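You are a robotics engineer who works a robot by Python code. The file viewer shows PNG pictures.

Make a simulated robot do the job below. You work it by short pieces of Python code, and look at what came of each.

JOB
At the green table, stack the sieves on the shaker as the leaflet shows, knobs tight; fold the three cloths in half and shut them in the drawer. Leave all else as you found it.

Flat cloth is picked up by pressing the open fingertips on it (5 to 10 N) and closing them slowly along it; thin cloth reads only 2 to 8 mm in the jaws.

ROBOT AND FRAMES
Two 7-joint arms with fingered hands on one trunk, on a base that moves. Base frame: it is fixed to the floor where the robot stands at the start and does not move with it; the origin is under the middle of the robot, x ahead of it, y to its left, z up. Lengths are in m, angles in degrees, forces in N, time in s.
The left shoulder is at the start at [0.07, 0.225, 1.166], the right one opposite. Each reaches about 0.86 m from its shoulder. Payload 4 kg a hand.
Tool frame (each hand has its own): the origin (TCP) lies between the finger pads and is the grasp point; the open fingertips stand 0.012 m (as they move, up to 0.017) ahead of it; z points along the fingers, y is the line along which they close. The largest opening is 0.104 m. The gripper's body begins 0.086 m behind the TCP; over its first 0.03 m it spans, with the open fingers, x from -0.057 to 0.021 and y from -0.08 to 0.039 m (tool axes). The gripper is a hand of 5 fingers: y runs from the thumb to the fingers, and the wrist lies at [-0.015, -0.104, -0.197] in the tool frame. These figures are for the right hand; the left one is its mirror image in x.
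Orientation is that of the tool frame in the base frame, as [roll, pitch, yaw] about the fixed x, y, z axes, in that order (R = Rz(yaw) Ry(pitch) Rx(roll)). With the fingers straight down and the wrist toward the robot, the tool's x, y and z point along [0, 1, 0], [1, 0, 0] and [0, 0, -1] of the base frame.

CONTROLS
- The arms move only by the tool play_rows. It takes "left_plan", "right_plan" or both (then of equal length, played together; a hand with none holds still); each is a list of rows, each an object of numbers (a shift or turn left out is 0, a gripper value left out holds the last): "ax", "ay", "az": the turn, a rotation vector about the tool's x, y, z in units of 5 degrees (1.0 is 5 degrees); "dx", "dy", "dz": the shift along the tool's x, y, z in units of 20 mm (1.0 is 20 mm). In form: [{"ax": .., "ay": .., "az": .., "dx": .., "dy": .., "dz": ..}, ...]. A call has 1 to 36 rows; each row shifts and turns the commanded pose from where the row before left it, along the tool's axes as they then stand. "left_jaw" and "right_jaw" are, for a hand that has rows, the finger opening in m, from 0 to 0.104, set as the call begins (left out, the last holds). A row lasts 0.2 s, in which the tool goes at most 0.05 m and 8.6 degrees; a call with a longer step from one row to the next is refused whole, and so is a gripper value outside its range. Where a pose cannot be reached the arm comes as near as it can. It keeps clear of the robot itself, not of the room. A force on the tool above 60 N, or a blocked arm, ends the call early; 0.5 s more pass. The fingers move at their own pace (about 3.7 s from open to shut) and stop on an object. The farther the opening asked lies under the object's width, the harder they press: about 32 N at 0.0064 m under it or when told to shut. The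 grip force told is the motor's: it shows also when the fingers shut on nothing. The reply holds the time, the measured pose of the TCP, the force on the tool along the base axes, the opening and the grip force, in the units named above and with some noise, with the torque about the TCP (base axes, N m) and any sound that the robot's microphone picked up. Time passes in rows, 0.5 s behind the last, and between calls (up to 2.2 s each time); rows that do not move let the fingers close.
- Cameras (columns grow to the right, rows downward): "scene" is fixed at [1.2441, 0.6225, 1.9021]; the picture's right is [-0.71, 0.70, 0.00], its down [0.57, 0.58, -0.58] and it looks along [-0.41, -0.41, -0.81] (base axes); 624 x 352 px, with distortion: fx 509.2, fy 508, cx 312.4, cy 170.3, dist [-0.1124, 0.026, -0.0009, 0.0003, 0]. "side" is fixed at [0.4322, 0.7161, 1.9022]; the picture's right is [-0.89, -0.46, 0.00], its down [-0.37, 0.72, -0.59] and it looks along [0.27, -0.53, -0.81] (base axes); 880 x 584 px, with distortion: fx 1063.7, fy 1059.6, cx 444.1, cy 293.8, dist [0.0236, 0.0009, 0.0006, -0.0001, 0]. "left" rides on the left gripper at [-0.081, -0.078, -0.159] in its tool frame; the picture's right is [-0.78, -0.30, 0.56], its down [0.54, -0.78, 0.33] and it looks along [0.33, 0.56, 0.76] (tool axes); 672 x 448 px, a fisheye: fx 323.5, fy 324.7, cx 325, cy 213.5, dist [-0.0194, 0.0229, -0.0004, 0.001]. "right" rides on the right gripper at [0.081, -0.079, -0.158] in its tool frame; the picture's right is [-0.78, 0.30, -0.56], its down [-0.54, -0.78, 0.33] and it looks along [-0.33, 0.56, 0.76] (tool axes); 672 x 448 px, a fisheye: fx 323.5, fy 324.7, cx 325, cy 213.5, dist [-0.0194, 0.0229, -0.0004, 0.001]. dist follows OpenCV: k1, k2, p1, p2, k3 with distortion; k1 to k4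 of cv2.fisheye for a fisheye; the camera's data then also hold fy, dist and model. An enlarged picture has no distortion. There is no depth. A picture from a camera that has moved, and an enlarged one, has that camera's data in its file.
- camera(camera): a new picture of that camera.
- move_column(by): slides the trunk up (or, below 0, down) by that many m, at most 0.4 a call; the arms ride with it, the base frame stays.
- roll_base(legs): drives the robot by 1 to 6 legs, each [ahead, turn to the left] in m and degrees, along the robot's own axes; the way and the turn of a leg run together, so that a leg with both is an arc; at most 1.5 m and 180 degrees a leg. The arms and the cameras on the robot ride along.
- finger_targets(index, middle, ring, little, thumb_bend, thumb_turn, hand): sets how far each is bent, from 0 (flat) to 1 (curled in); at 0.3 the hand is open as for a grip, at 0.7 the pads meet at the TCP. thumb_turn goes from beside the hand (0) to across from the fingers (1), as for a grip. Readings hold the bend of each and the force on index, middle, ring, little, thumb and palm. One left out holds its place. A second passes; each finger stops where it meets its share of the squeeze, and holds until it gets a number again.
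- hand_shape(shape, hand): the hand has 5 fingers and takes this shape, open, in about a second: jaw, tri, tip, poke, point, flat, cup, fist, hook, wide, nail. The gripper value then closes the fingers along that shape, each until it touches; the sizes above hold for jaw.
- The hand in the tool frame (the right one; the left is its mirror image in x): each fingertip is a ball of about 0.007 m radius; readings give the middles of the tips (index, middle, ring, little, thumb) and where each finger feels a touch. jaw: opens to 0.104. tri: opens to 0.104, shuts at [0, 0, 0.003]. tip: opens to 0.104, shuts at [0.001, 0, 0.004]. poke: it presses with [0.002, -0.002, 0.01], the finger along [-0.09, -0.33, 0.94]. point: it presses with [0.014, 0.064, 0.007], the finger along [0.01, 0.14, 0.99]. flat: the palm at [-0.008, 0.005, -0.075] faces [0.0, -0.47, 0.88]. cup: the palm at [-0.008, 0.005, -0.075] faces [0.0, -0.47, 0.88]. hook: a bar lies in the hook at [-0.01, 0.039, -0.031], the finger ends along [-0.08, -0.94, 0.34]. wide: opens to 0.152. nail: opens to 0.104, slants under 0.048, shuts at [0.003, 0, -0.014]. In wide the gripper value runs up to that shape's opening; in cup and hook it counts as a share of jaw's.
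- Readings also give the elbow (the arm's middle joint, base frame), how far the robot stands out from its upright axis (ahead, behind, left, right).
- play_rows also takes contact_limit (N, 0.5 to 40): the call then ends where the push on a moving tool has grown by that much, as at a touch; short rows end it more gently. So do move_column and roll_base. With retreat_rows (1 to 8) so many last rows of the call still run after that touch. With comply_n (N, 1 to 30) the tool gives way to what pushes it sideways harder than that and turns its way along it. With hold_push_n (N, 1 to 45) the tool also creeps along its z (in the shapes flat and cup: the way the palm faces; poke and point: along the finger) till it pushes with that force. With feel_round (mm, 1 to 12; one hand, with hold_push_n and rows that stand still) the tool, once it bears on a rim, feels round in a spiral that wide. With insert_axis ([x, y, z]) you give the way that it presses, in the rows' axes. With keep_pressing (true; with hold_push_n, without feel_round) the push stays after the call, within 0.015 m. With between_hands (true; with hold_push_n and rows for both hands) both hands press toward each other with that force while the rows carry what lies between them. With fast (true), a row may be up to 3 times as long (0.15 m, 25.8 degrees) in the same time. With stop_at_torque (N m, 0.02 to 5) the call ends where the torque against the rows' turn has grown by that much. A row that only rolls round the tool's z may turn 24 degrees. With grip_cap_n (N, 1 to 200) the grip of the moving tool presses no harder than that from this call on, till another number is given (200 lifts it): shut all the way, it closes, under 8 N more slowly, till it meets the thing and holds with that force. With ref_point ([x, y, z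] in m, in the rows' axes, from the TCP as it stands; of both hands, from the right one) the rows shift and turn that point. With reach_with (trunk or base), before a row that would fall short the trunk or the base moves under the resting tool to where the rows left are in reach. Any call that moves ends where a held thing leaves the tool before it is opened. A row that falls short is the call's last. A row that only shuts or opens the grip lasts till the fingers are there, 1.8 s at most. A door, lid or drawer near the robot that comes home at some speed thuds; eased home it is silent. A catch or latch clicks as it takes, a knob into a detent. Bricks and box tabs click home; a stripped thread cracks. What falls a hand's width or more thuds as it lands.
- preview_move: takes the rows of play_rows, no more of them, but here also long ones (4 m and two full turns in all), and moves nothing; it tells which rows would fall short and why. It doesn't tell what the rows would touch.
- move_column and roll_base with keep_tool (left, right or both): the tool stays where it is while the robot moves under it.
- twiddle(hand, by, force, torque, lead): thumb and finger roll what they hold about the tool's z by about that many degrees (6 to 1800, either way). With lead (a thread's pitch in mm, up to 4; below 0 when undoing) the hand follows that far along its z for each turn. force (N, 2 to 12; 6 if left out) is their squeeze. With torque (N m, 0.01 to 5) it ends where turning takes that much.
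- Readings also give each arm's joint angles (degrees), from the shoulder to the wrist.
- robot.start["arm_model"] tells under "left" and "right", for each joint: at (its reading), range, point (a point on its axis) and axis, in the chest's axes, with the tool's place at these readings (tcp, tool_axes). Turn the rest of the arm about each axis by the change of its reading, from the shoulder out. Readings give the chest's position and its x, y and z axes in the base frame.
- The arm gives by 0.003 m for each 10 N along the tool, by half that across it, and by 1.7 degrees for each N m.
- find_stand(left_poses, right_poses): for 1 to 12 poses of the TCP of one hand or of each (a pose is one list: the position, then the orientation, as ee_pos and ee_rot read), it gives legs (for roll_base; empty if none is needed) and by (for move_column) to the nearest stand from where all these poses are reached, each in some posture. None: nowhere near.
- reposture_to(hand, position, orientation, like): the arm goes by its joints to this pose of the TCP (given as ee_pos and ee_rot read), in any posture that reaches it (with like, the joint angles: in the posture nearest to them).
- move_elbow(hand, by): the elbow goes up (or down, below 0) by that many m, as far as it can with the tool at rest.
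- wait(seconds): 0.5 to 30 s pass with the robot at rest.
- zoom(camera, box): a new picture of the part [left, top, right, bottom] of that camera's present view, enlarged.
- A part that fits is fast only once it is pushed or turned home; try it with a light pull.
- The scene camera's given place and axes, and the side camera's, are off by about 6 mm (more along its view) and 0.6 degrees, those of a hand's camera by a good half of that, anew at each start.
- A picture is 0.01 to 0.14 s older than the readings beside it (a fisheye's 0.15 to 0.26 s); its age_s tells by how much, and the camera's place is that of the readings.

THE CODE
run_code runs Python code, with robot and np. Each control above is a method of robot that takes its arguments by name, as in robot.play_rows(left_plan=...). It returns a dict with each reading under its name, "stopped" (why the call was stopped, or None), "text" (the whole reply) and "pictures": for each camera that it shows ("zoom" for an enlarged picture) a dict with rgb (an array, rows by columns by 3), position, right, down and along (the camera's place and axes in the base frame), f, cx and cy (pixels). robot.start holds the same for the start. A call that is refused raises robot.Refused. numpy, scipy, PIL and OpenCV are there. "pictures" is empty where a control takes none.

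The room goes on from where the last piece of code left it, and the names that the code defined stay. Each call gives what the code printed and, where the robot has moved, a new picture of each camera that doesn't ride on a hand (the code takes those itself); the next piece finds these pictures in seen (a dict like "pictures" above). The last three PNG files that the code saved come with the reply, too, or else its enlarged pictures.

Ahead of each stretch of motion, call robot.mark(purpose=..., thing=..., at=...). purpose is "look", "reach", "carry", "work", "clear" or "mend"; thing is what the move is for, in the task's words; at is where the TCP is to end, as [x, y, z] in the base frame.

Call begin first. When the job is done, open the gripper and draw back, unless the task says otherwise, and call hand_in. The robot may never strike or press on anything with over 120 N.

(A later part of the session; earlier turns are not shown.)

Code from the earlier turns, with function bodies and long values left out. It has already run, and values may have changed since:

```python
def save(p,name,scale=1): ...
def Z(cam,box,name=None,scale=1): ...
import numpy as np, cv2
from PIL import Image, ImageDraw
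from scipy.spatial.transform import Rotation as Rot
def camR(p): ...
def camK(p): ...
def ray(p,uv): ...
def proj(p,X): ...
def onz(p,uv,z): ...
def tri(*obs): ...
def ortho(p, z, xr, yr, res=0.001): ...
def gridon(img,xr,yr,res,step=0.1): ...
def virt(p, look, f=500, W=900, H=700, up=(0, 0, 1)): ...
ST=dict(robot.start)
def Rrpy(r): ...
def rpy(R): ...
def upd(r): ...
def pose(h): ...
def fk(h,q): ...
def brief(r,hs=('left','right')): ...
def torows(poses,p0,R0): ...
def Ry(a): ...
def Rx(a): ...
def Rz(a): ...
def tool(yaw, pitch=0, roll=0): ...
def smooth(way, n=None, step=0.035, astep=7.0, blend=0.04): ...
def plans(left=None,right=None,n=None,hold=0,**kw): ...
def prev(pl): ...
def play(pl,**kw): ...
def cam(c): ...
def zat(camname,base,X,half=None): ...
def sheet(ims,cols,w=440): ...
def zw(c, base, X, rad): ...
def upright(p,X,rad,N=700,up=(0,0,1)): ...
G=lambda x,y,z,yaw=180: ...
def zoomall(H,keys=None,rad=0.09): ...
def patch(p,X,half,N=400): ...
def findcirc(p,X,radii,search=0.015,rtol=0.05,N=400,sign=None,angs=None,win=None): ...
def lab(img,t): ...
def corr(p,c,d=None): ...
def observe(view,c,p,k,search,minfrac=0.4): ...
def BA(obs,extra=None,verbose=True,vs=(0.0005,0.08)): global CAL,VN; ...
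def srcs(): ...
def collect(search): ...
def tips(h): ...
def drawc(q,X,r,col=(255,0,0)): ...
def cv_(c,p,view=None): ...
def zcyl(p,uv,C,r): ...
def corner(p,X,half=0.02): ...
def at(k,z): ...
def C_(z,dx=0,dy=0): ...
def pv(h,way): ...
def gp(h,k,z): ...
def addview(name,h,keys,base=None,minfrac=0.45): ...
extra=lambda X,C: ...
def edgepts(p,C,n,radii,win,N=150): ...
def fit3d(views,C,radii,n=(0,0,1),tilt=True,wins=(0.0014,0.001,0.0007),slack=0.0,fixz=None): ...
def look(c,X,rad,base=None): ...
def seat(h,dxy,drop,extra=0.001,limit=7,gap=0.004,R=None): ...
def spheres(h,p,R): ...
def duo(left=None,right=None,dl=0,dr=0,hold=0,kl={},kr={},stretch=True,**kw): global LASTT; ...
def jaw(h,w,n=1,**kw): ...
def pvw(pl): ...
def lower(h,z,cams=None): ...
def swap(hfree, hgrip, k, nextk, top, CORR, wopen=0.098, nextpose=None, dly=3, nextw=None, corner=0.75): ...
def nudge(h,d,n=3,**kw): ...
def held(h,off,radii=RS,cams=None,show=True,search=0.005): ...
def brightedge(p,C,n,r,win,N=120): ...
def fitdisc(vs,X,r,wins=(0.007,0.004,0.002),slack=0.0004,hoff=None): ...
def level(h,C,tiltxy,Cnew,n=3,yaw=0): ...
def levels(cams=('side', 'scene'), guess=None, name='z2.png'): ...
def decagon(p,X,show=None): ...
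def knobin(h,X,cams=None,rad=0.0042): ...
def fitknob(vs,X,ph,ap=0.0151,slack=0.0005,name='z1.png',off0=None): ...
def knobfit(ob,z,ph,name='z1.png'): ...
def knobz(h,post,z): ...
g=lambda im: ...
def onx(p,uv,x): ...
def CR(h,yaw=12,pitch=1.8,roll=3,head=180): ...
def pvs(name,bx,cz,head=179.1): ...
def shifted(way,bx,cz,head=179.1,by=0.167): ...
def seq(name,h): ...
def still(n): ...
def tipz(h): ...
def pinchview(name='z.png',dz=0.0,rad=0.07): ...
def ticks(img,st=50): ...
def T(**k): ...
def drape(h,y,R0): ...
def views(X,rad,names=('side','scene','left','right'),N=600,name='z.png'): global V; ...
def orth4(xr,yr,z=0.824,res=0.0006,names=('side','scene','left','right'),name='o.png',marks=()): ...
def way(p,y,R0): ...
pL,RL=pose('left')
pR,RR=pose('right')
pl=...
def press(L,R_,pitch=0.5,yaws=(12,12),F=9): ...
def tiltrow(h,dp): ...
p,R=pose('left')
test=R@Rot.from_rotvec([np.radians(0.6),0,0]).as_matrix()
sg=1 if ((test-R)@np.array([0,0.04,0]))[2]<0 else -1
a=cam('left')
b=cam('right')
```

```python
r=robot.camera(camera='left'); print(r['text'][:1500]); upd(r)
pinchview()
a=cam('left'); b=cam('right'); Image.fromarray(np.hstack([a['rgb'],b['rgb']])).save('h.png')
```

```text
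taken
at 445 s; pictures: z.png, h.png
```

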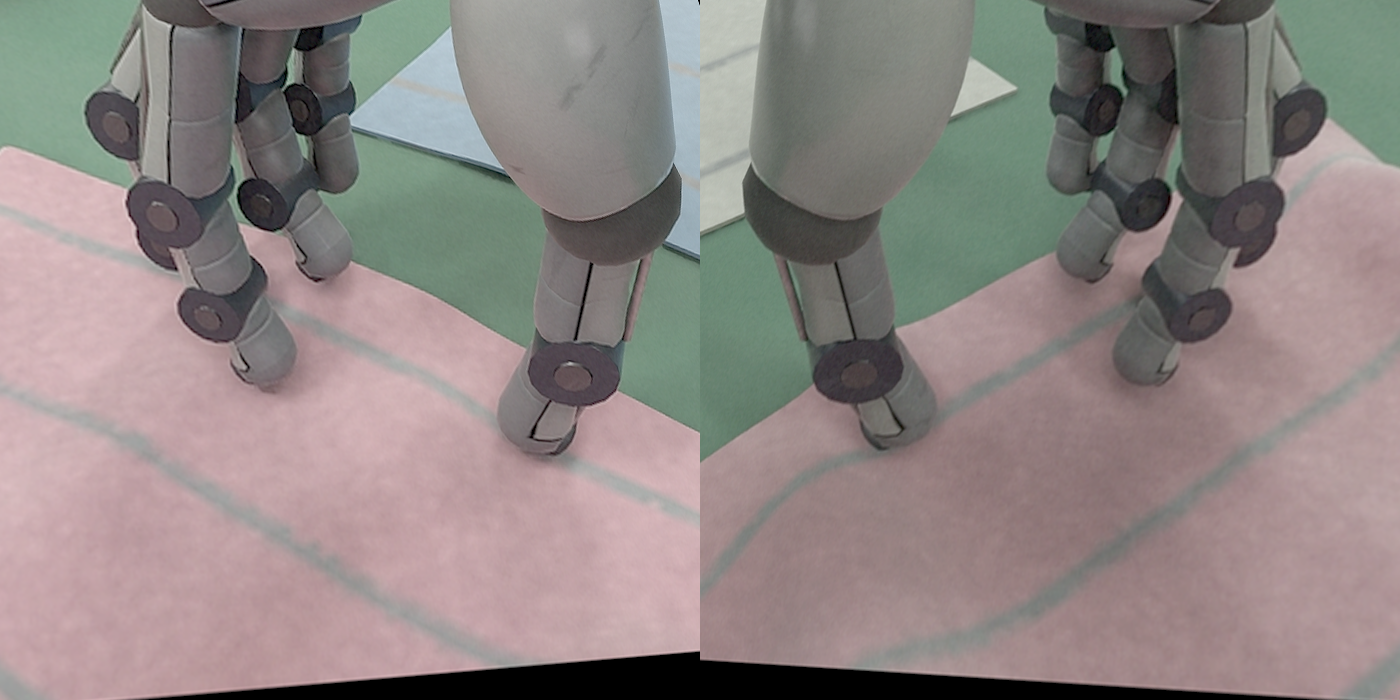

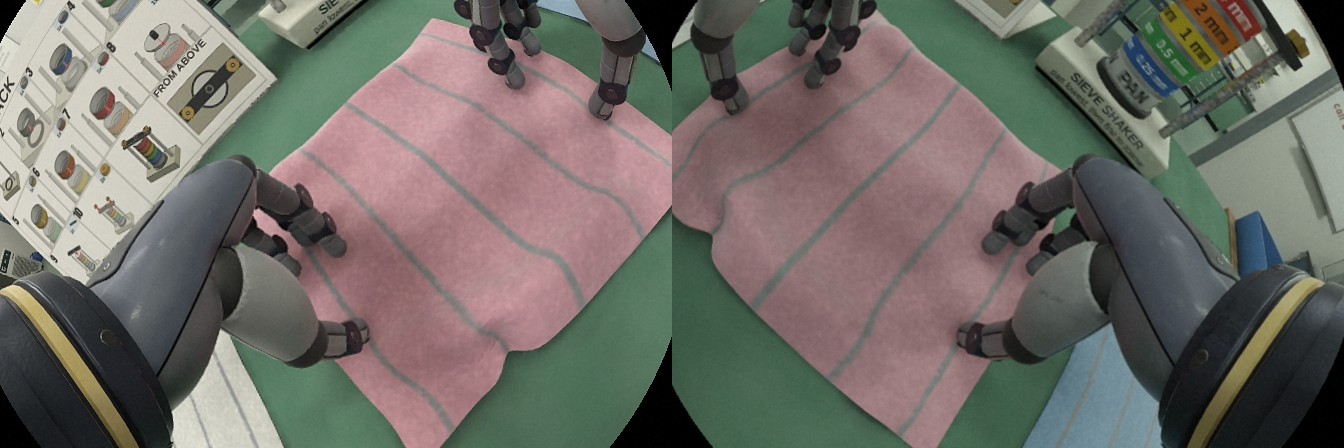

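```python
def CT(h,yaw=3,pitch=0,roll=10): return CR(h,yaw,pitch,roll)
pL,RL=pose('left'); pR,RR=pose('right')
robot.mark(purpose='mend',thing='pink cloth',at=[0.899,0.248,0.86])
pl=duo(left=[(pL+[0,0,0.012],RL),((0.898,0.062,0.862),CT('left'))],right=[(pR+[0,0,0.012],RR),((0.899,0.254,0.862),CT('right'))],step=0.012,astep=5)
r=play(pl,left_jaw=0.062,right_jaw=0.062)
for h in('left','right'):
    r=upd(robot.hand_shape(shape='tip',hand=h))
brief(r)
print(ST['left_fingertips'],ST['right_fingertips'],sep='\n')
a=cam('left'); b=cam('right'); Image.fromarray(np.hstack([a['rgb'],b['rgb']])).save('h.png')
```

```text
rows 5 least gap between hands 0.016
t 446.8 stopped None base [1.5698, 0.1702, 179.2] chest [1.5739, 0.169, 1.235]
  left [0.8975, 0.0615, 0.856] [-179.4, 9.6, -92.7] F [-0.3, -1.5, 0.1] T [0.1, 0.08, -0.09] w 0.0619 g 0.0 jaw ff [0.0, 0.0, 0.1, 0.1, 0.0, 0.0] q [62.4, 28.4, -77.2, 72.5, 45.0, -50.1, 53.9] el [1.231, -0.19, 1.1]
  right [0.8989, 0.2545, 0.8565] [-179.7, -9.8, -87.1] F [-0.8, -1.5, -1.4] T [0.13, -0.27, -0.2] w 0.0634 g 0.0 jaw ff [0.0, 0.0, 0.0, 0.0, 0.0, 0.1] q [50.6, 17.9, -54.2, 69.9, 32.6, -59.0, 41.6] el [1.255, 0.485, 1.042]
  > left joints allow a turn about the tool's z of: [70.0, -90.0]
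  > right joints allow a turn about the tool's z of: [80.0, -70.0]
t 448.6 stopped None base [1.5698, 0.1702, 179.2] chest [1.5739, 0.169, 1.235]
  left [0.8974, 0.0618, 0.856] [-179.4, 9.6, -92.8] F [-0.3, -1.5, 0.1] T [0.1, 0.07, -0.1] w 0.0988 g 0.0 tip ff [0.0, 0.1, 0.0, 0.0, 0.0, 0.0] q [62.5, 28.3, -77.3, 72.4, 45.1, -50.1, 53.8] el [1.231, -0.19, 1.1]
  right [0.8991, 0.2542, 0.8561] [-179.7, -9.7, -87.1] F [-0.8, -1.4, -1.3] T [0.14, -0.3, -0.18] w 0.0965 g 0.0 tip ff [0.0, 0.0, 0.1, 0.1, 0.0, 0.0] q [50.6, 17.8, -54.3, 69.8, 32.6, -59.0, 41.5] el [1.255, 0.485, 1.041]
[[-0.0004, 0.058, 0.0018], [0.0086, -0.004, -0.0475], [0.0244, -0.0071, -0.0554], [0.0367, -0.008, -0.0626], [0.0002, -0.059, 0.0016]]
[[-0.0002, 0.0568, 0.003], [-0.0094, -0.0031, -0.0433], [-0.0253, -0.007, -0.0531], [-0.0371, -0.008, -0.0568], [-0.0002, -0.0579, 0.0019]]
at 449 s; pictures: scene, side, h.png
```

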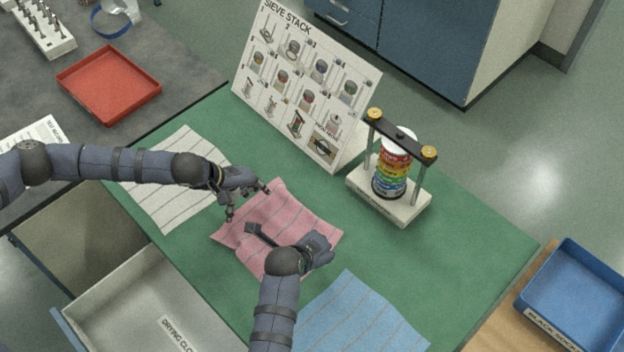

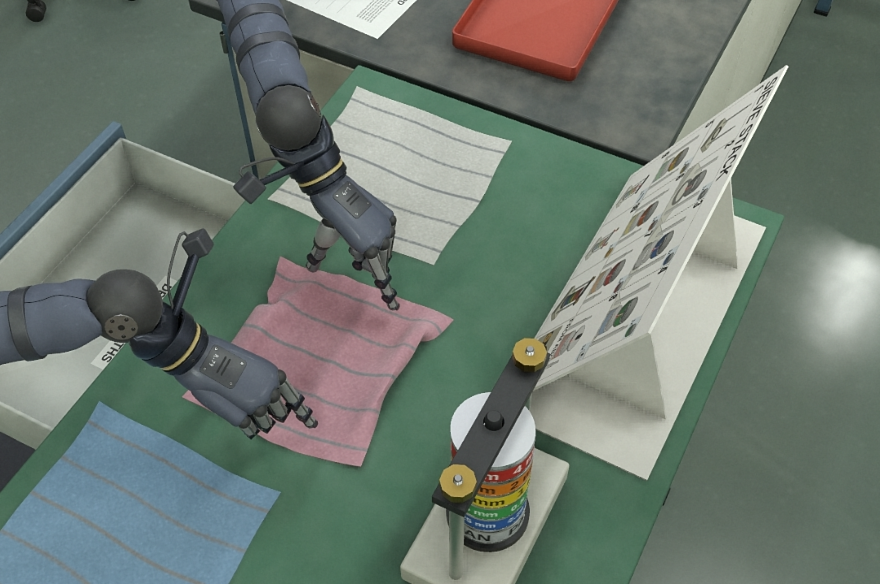

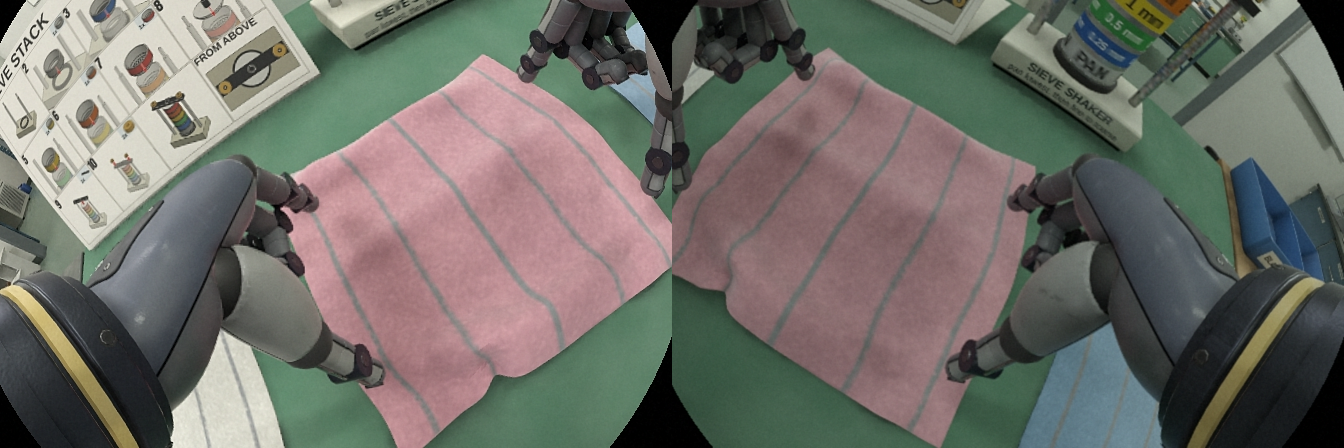

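```python
robot.mark(purpose='reach',thing='pink cloth',at=[0.899,0.252,0.832])
pl=duo(left=[((0.898,0.063,0.838),CT('left',pitch=0.2))],right=[((0.899,0.253,0.838),CT('right',pitch=0.2))],step=0.003)
r=play(pl,left_jaw=0.06,right_jaw=0.06)
print(tipz('left')[[0,4]],tipz('right')[[0,4]],sep='\n')
T0={h:(np.array(ST[h+'_contact_force']),np.array(ST[h+'_wrist_torque'])) for h in('left','right')}
rows=[dict(dz=0.2)]+[dict(dx=0.0)]*4
r=play({'left_plan':rows,'right_plan':rows},hold_push_n=7)
print(tipz('left')[[0,4]],tipz('right')[[0,4]],sep='\n')
for h in('left','right'):
    dF=np.array(ST[h+'_contact_force'])-T0[h][0]; dT=np.array(ST[h+'_wrist_torque'])-T0[h][1]
    print(h,'dF',dF,'dT',dT,'cop x',round(-dT[1]/dF[2],3))
pinchview()
```

```text
rows 8 least gap between hands 0.038
t 450.9 stopped None base [1.5698, 0.1702, 179.2] chest [1.574, 0.1689, 1.235]
  left [0.8976, 0.0627, 0.8377] [179.8, 10.3, -92.9] F [0.5, -1.5, 0.9] T [-0.01, 0.13, 0.03] w 0.0591 g 0.1 tip ff [0.1, 0.0, 0.0, 0.0, 0.0, 0.0] q [60.5, 27.7, -77.2, 70.8, 43.3, -47.1, 54.3] el [1.234, -0.187, 1.09]
  right [0.8996, 0.252, 0.8376] [180.0, -10.0, -86.9] F [-1.1, -1.3, -0.2] T [0.21, -0.19, 0.22] w 0.058 g 0.0 tip ff [0.0, 0.0, 0.0, 0.1, 0.0, 0.1] q [49.2, 17.1, -54.5, 67.8, 31.5, -56.2, 41.4] el [1.259, 0.48, 1.035]
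  > left joints allow a turn about the tool's z of: [20.0, -90.0]
  > right joints allow a turn about the tool's z of: [80.0, -70.0]
[[0.8609 0.0652 0.8348]
 [0.9359 0.0623 0.8347]]
[[0.8618 0.2491 0.8335]
 [0.9373 0.2535 0.8346]]
t 452.4 stopped None base [1.5698, 0.1702, 179.2] chest [1.5758, 0.1692, 1.2351]
  left [0.8987, 0.0646, 0.8324] [179.9, 10.3, -93.0] F [-1.5, -2.4, 6.0] T [-0.07, -0.35, -0.11] w 0.0591 g 0.1 tip ff [0.0, 0.1, 0.1, 0.0, 0.0, 0.0] q [60.0, 27.1, -77.2, 69.8, 43.2, -46.5, 53.9] el [1.234, -0.184, 1.088]
  right [0.8991, 0.2517, 0.8317] [179.9, -10.0, -86.9] F [-1.1, 0.6, 7.7] T [0.28, -0.41, 0.26] w 0.0594 g 0.2 tip ff [0.0, 0.0, 0.0, 0.1, 5.0, 0.0] q [49.0, 16.5, -54.5, 66.3, 31.3, -55.0, 41.0] el [1.259, 0.477, 1.033]
  > left_mean force: [-1.15, -2.0, 4.03]
  > right_mean force: [-0.81, 0.22, 6.13]
  > right_touch: [-, -, -, -, [-0.0067, -0.0417, 0.0107]]
  > left joints allow a turn about the tool's z of: [20.0, -80.0]
  > right joints allow a turn about the tool's z of: [80.0, -70.0]
[[0.862  0.0672 0.8294]
 [0.937  0.0641 0.8295]]
[[0.8613 0.2488 0.8276]
 [0.9369 0.2542 0.8286]]
left dF [-2.  -0.9  5.1] dT [-0.06 -0.48 -0.14] cop x 0.094
right dF [0.  1.9 7.9] dT [ 0.07 -0.22  0.04] cop x 0.028
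at 452 s; pictures: scene, side, z.png
```

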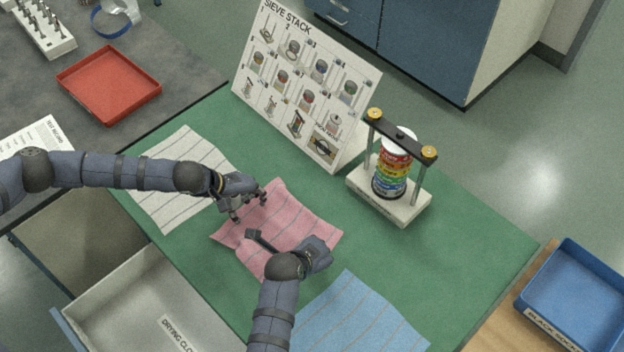

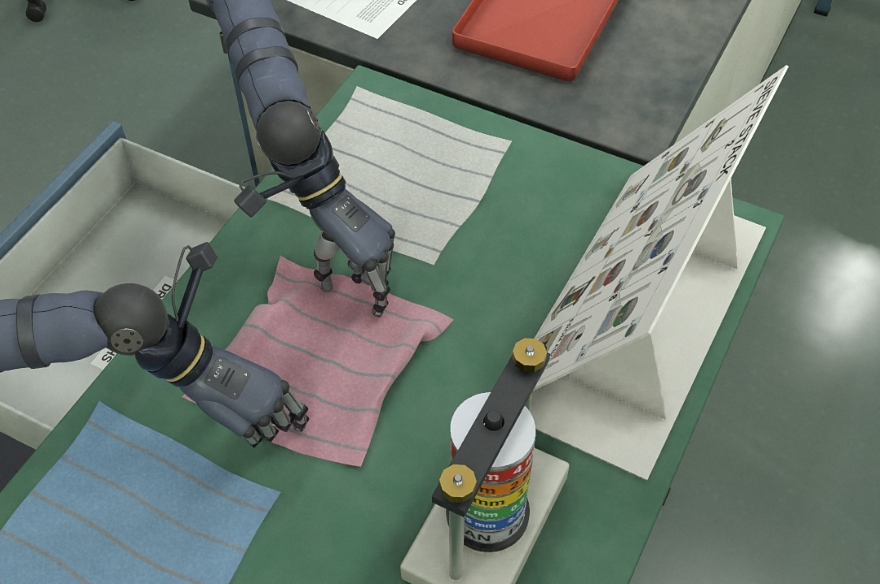

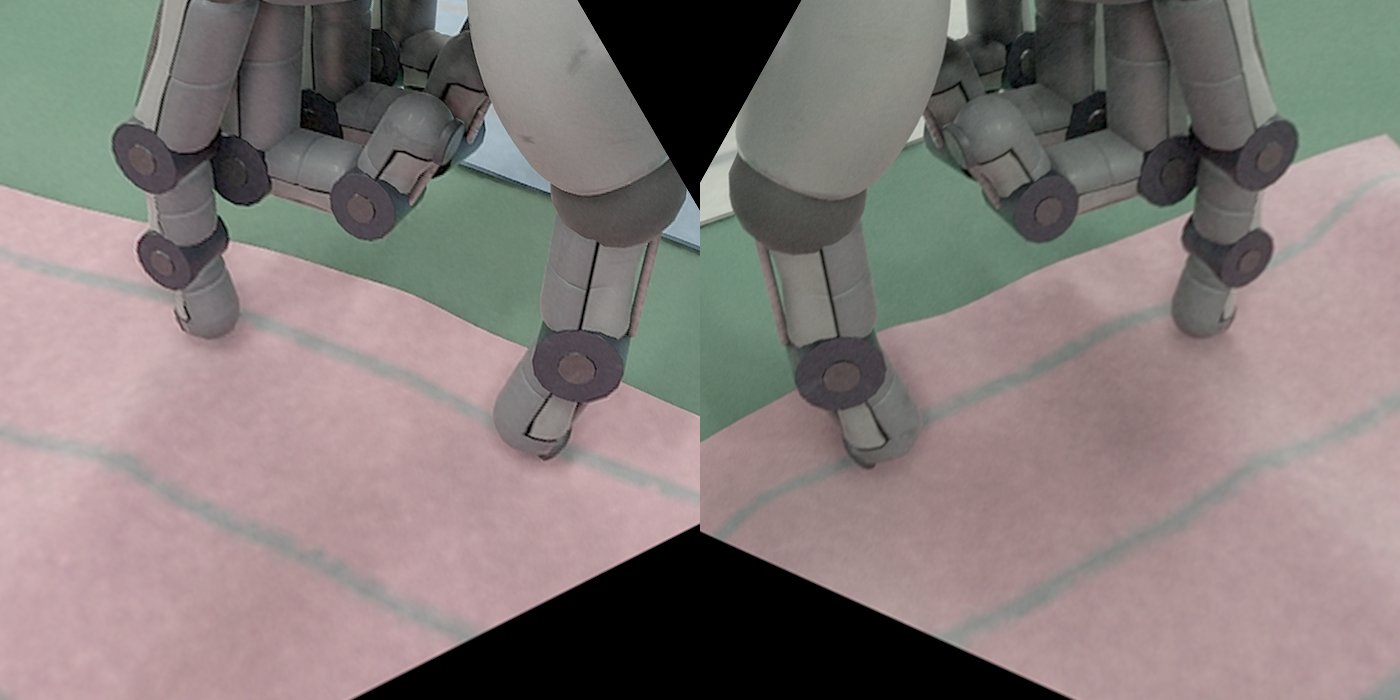

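```python
robot.mark(purpose='work',thing='pink cloth',at=[0.899,0.252,0.831])
r=play({'left_plan':[dict(ax=0.5/5)]+[dict(dx=0.0)]*6,'right_plan':[dict(ax=0.2/5)]+[dict(dx=0.0)]*6},hold_push_n=7,left_jaw=0.0,right_jaw=0.0)
print(tipz('left')[[0,4]],tipz('right')[[0,4]],sep='\n')
pinchview()
```

```text
t 454.3 stopped None base [1.5698, 0.1702, 179.2] chest [1.5766, 0.1691, 1.2351]
  left [0.8987, 0.0652, 0.8324] [179.9, 10.2, -93.1] F [5.4, -3.6, 9.1] T [-0.05, -0.22, -0.07] w 0.0445 g 24.7 tip ff [0.0, 0.1, 0.1, 0.0, 0.0, 0.0] q [60.0, 26.9, -77.2, 69.4, 43.3, -46.4, 53.6] el [1.234, -0.183, 1.088]
  right [0.9006, 0.2506, 0.8319] [179.8, -10.1, -86.9] F [3.4, -0.5, 6.2] T [0.2, -0.42, 0.12] w 0.0406 g 24.3 tip ff [0.0, 0.0, 0.0, 0.0, 2.5, 0.0] q [48.8, 16.5, -54.5, 66.6, 31.2, -55.0, 41.1] el [1.26, 0.477, 1.033]
  > left_mean force: [0.54, -2.49, 6.31]
  > right_mean force: [-1.0, -0.16, 6.98]
  > right_touch: [-, -, -, -, [-0.0062, -0.0356, 0.0109]]
  > left joints allow a turn about the tool's z of: [20.0, -80.0]
  > right joints allow a turn about the tool's z of: [80.0, -70.0]
[[0.8764 0.0683 0.8296]
 [0.9345 0.0634 0.8291]]
[[0.8859 0.2477 0.8304]
 [0.9343 0.2527 0.8292]]
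at 455 s; pictures: scene, side, z.png
```

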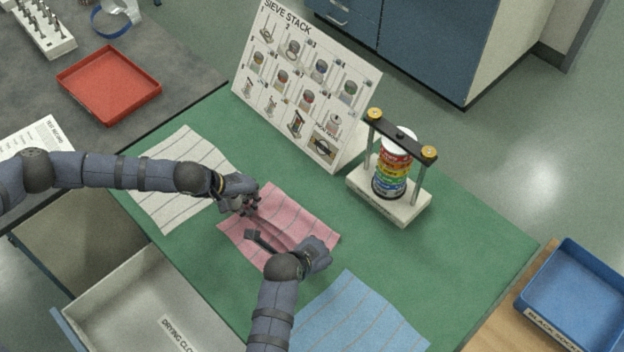

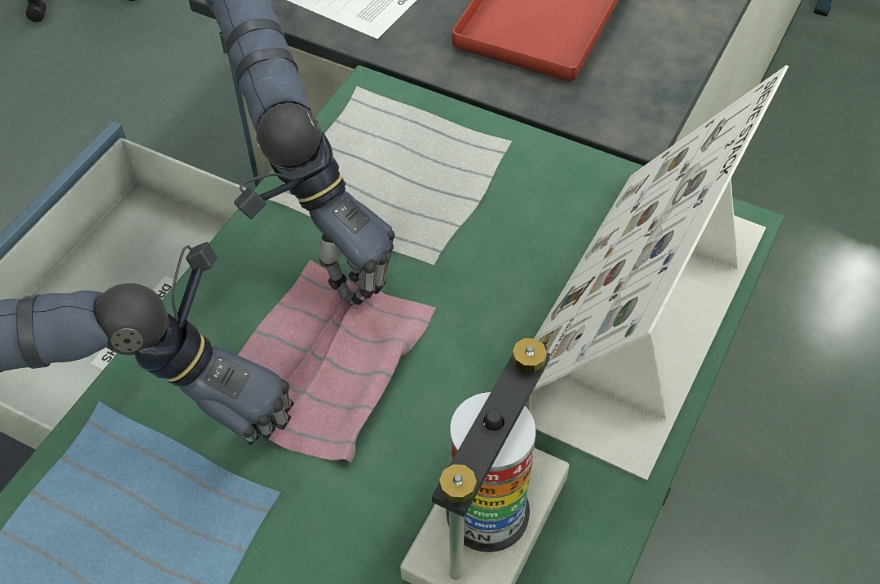

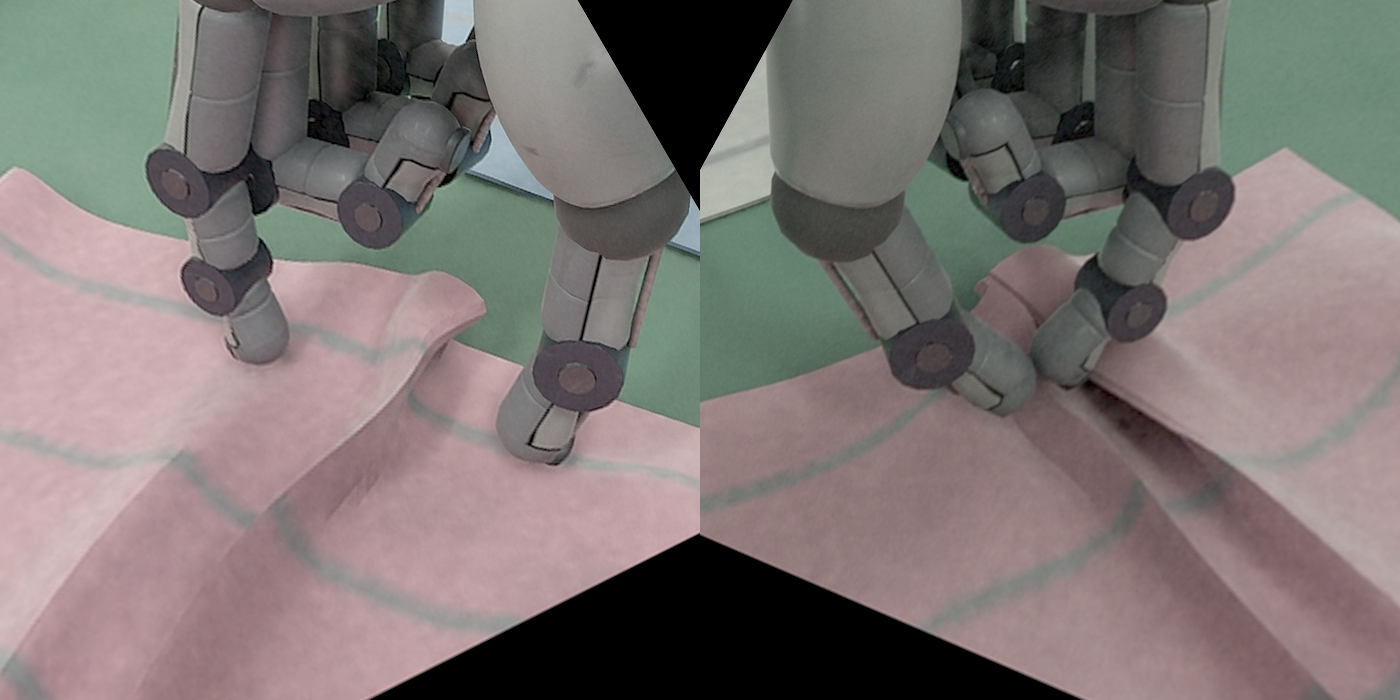

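```python
r=play(still(4),hold_push_n=5)
print(tipz('left')[[0,4]],tipz('right')[[0,4]],sep='\n')
pinchview()
a=cam('left'); b=cam('right'); Image.fromarray(np.hstack([a['rgb'],b['rgb']])).save('h.png')
```

```text
t 456.6 stopped None base [1.5698, 0.1702, 179.2] chest [1.5755, 0.1696, 1.2351]
  left [0.8986, 0.0683, 0.8312] [180.0, 10.4, -93.2] F [0.9, 2.9, 6.1] T [-0.14, 0.22, -0.01] w 0.0 g 25.2 tip ff [0.0, 0.1, 0.0, 0.0, 0.0, 0.0] q [59.9, 26.7, -77.2, 69.4, 43.3, -46.4, 53.8] el [1.234, -0.181, 1.087]
  right [0.898, 0.2503, 0.8324] [179.5, -10.2, -86.9] F [-2.7, -1.4, 6.5] T [0.2, -0.01, -0.05] w 0.0 g 25.0 tip ff [0.1, 0.0, 0.0, 0.1, 0.0, 0.0] q [49.0, 16.3, -54.5, 66.4, 31.0, -54.7, 41.3] el [1.259, 0.476, 1.033]
  > left_mean force: [0.97, 2.15, 5.27]
  > right_mean force: [-3.01, -1.47, 6.36]
  > left joints allow a turn about the tool's z of: [20.0, -80.0]
  > right joints allow a turn about the tool's z of: [80.0, -70.0]
[[0.9024 0.071  0.8313]
 [0.9067 0.0637 0.8298]]
[[0.903  0.2478 0.832 ]
 [0.915  0.2502 0.8288]]
at 457 s; pictures: scene, side, z.png, h.png
```

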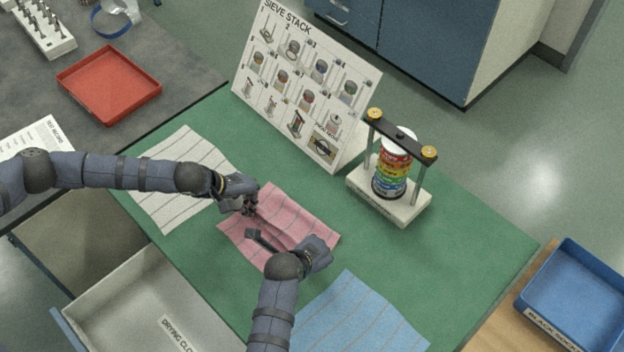

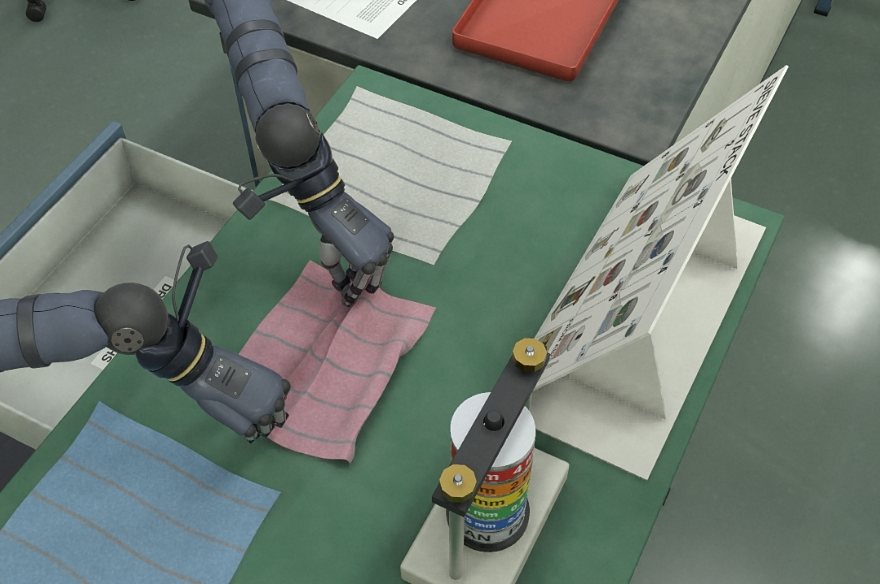

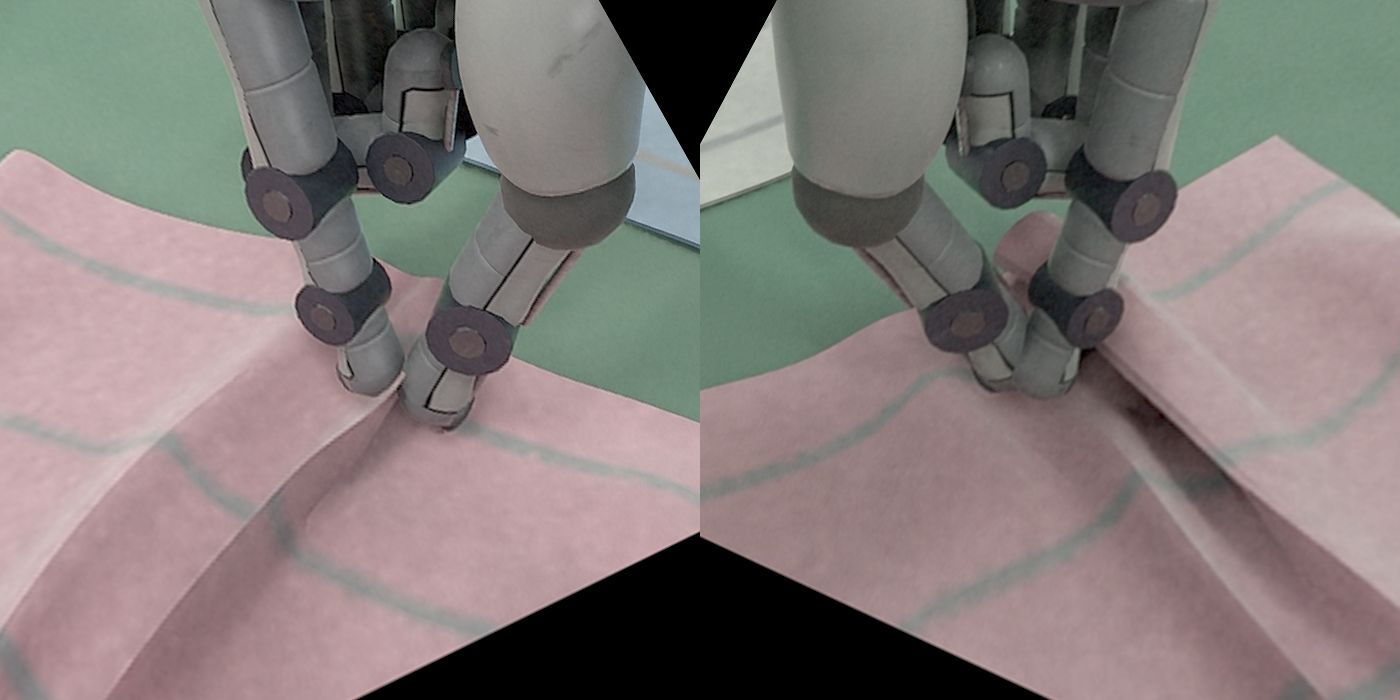

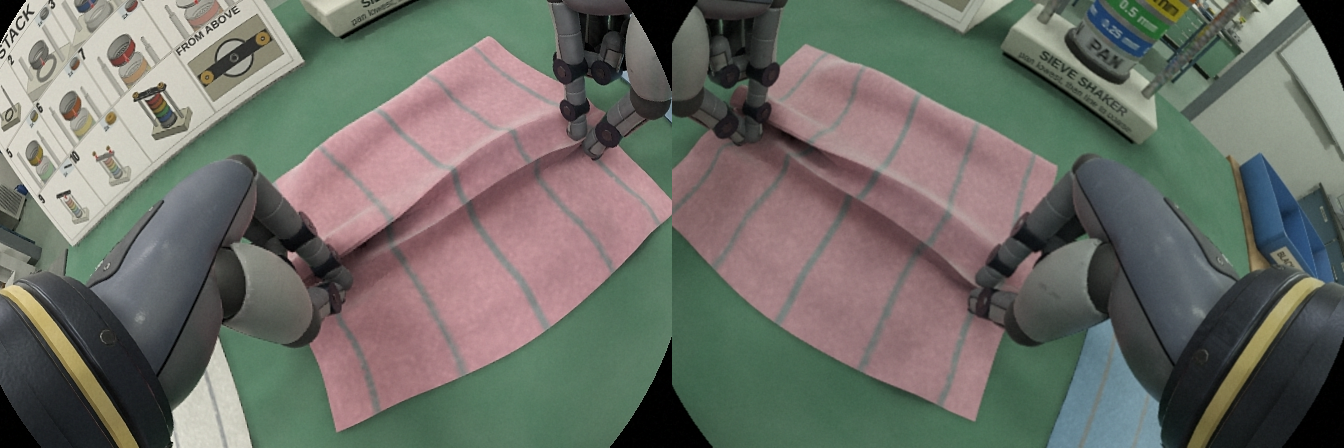

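```python
pL,RL=pose('left'); pR,RR=pose('right')
robot.mark(purpose='work',thing='pink cloth',at=[0.899,0.25,0.865])
pl=duo(left=[(pL+[0,0,0.036],RL)],right=[(pR+[0,0,0.036],RR)],step=0.008)
r=play(pl)
pinchview(dz=-0.012,rad=0.08)
a=cam('left'); b=cam('right'); Image.fromarray(np.hstack([a['rgb'],b['rgb']])).save('h.png')
```

```text
rows 6 least gap between hands 0.032
t 457.6 stopped stopped in row 4 (left hand): the held thing left the tool; the commanded pose is now the measured one base [1.5698, 0.1702, 179.2] chest [1.5741, 0.169, 1.235]
  left [0.8985, 0.0648, 0.8451] [-179.7, 10.2, -93.0] F [0.9, -2.5, -0.6] T [0.17, 0.27, -0.15] w 0.0 g 25.0 tip ff [0.0, 0.1, 0.1, 0.0, 0.0, 0.1] q [60.9, 27.7, -76.6, 71.5, 44.0, -48.6, 53.7] el [1.233, -0.187, 1.093]
  right [0.899, 0.2507, 0.8449] [-180.0, -10.0, -86.9] F [-0.2, -0.3, -1.0] T [0.03, 0.0, -0.08] w 0.0 g 10.8 tip ff [0.1, 0.0, 0.0, 0.1, 0.1, 0.1] q [49.6, 17.0, -54.0, 68.5, 31.6, -57.2, 41.4] el [1.258, 0.48, 1.036]
  > left joints allow a turn about the tool's z of: [70.0, -90.0]
  > right joints allow a turn about the tool's z of: [80.0, -70.0]
  > stopped in row 4 (left hand): the held thing left the tool; the commanded pose is now the measured one
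at 458 s; pictures: scene, side, z.png, h.png
```

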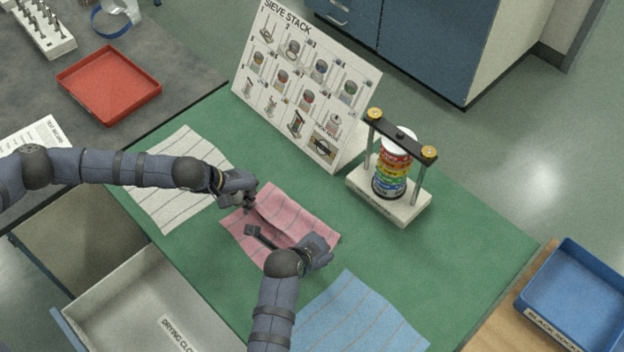

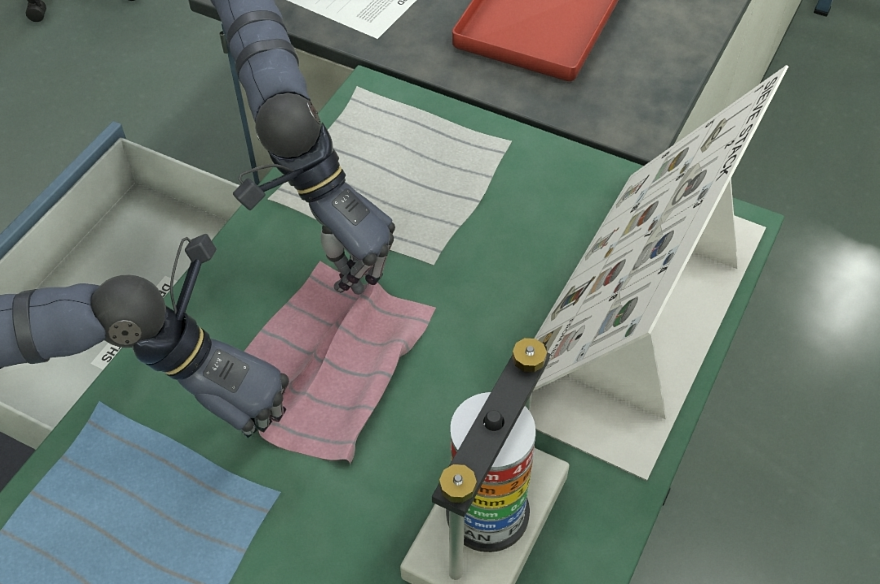

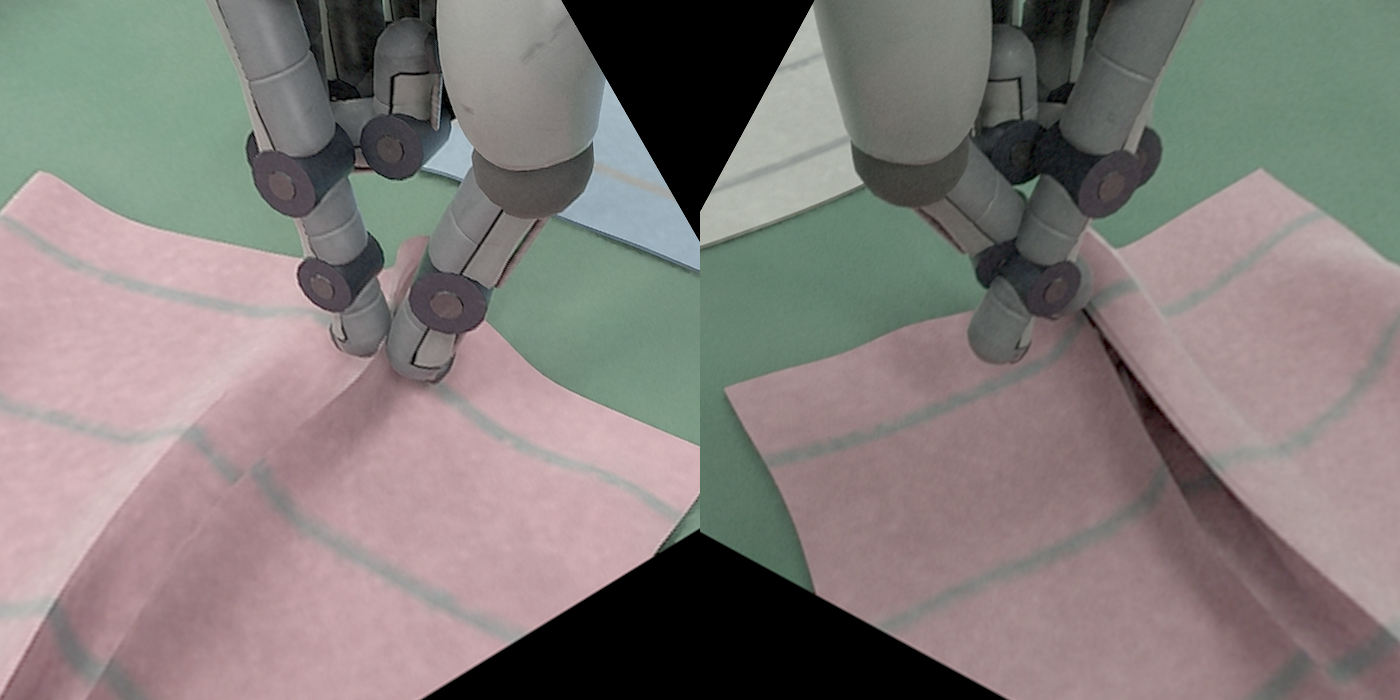

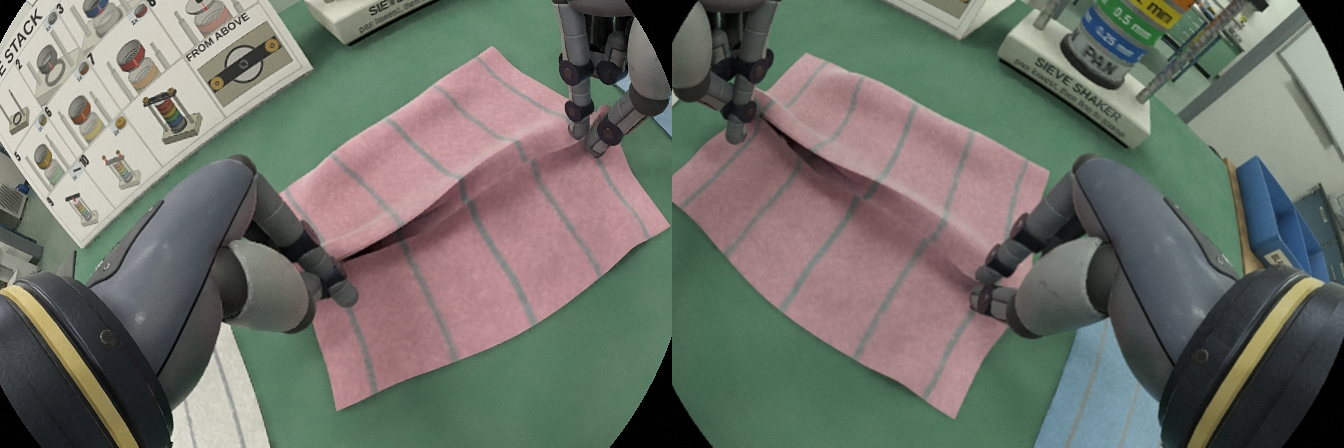

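```python
orth4((0.76,1.04),(0.0,0.32),res=0.0005)
views(np.array([0.9,0.155,0.835]),0.15,N=700)
print(tipz('left')[[0,4]],tipz('right')[[0,4]],sep='\n')
```

```text
[[0.9139 0.0682 0.8504]
 [0.8925 0.0592 0.8465]]
[[0.9016 0.2471 0.8428]
 [0.9138 0.2503 0.8411]]
at 458 s; pictures: o.png, z.png
```

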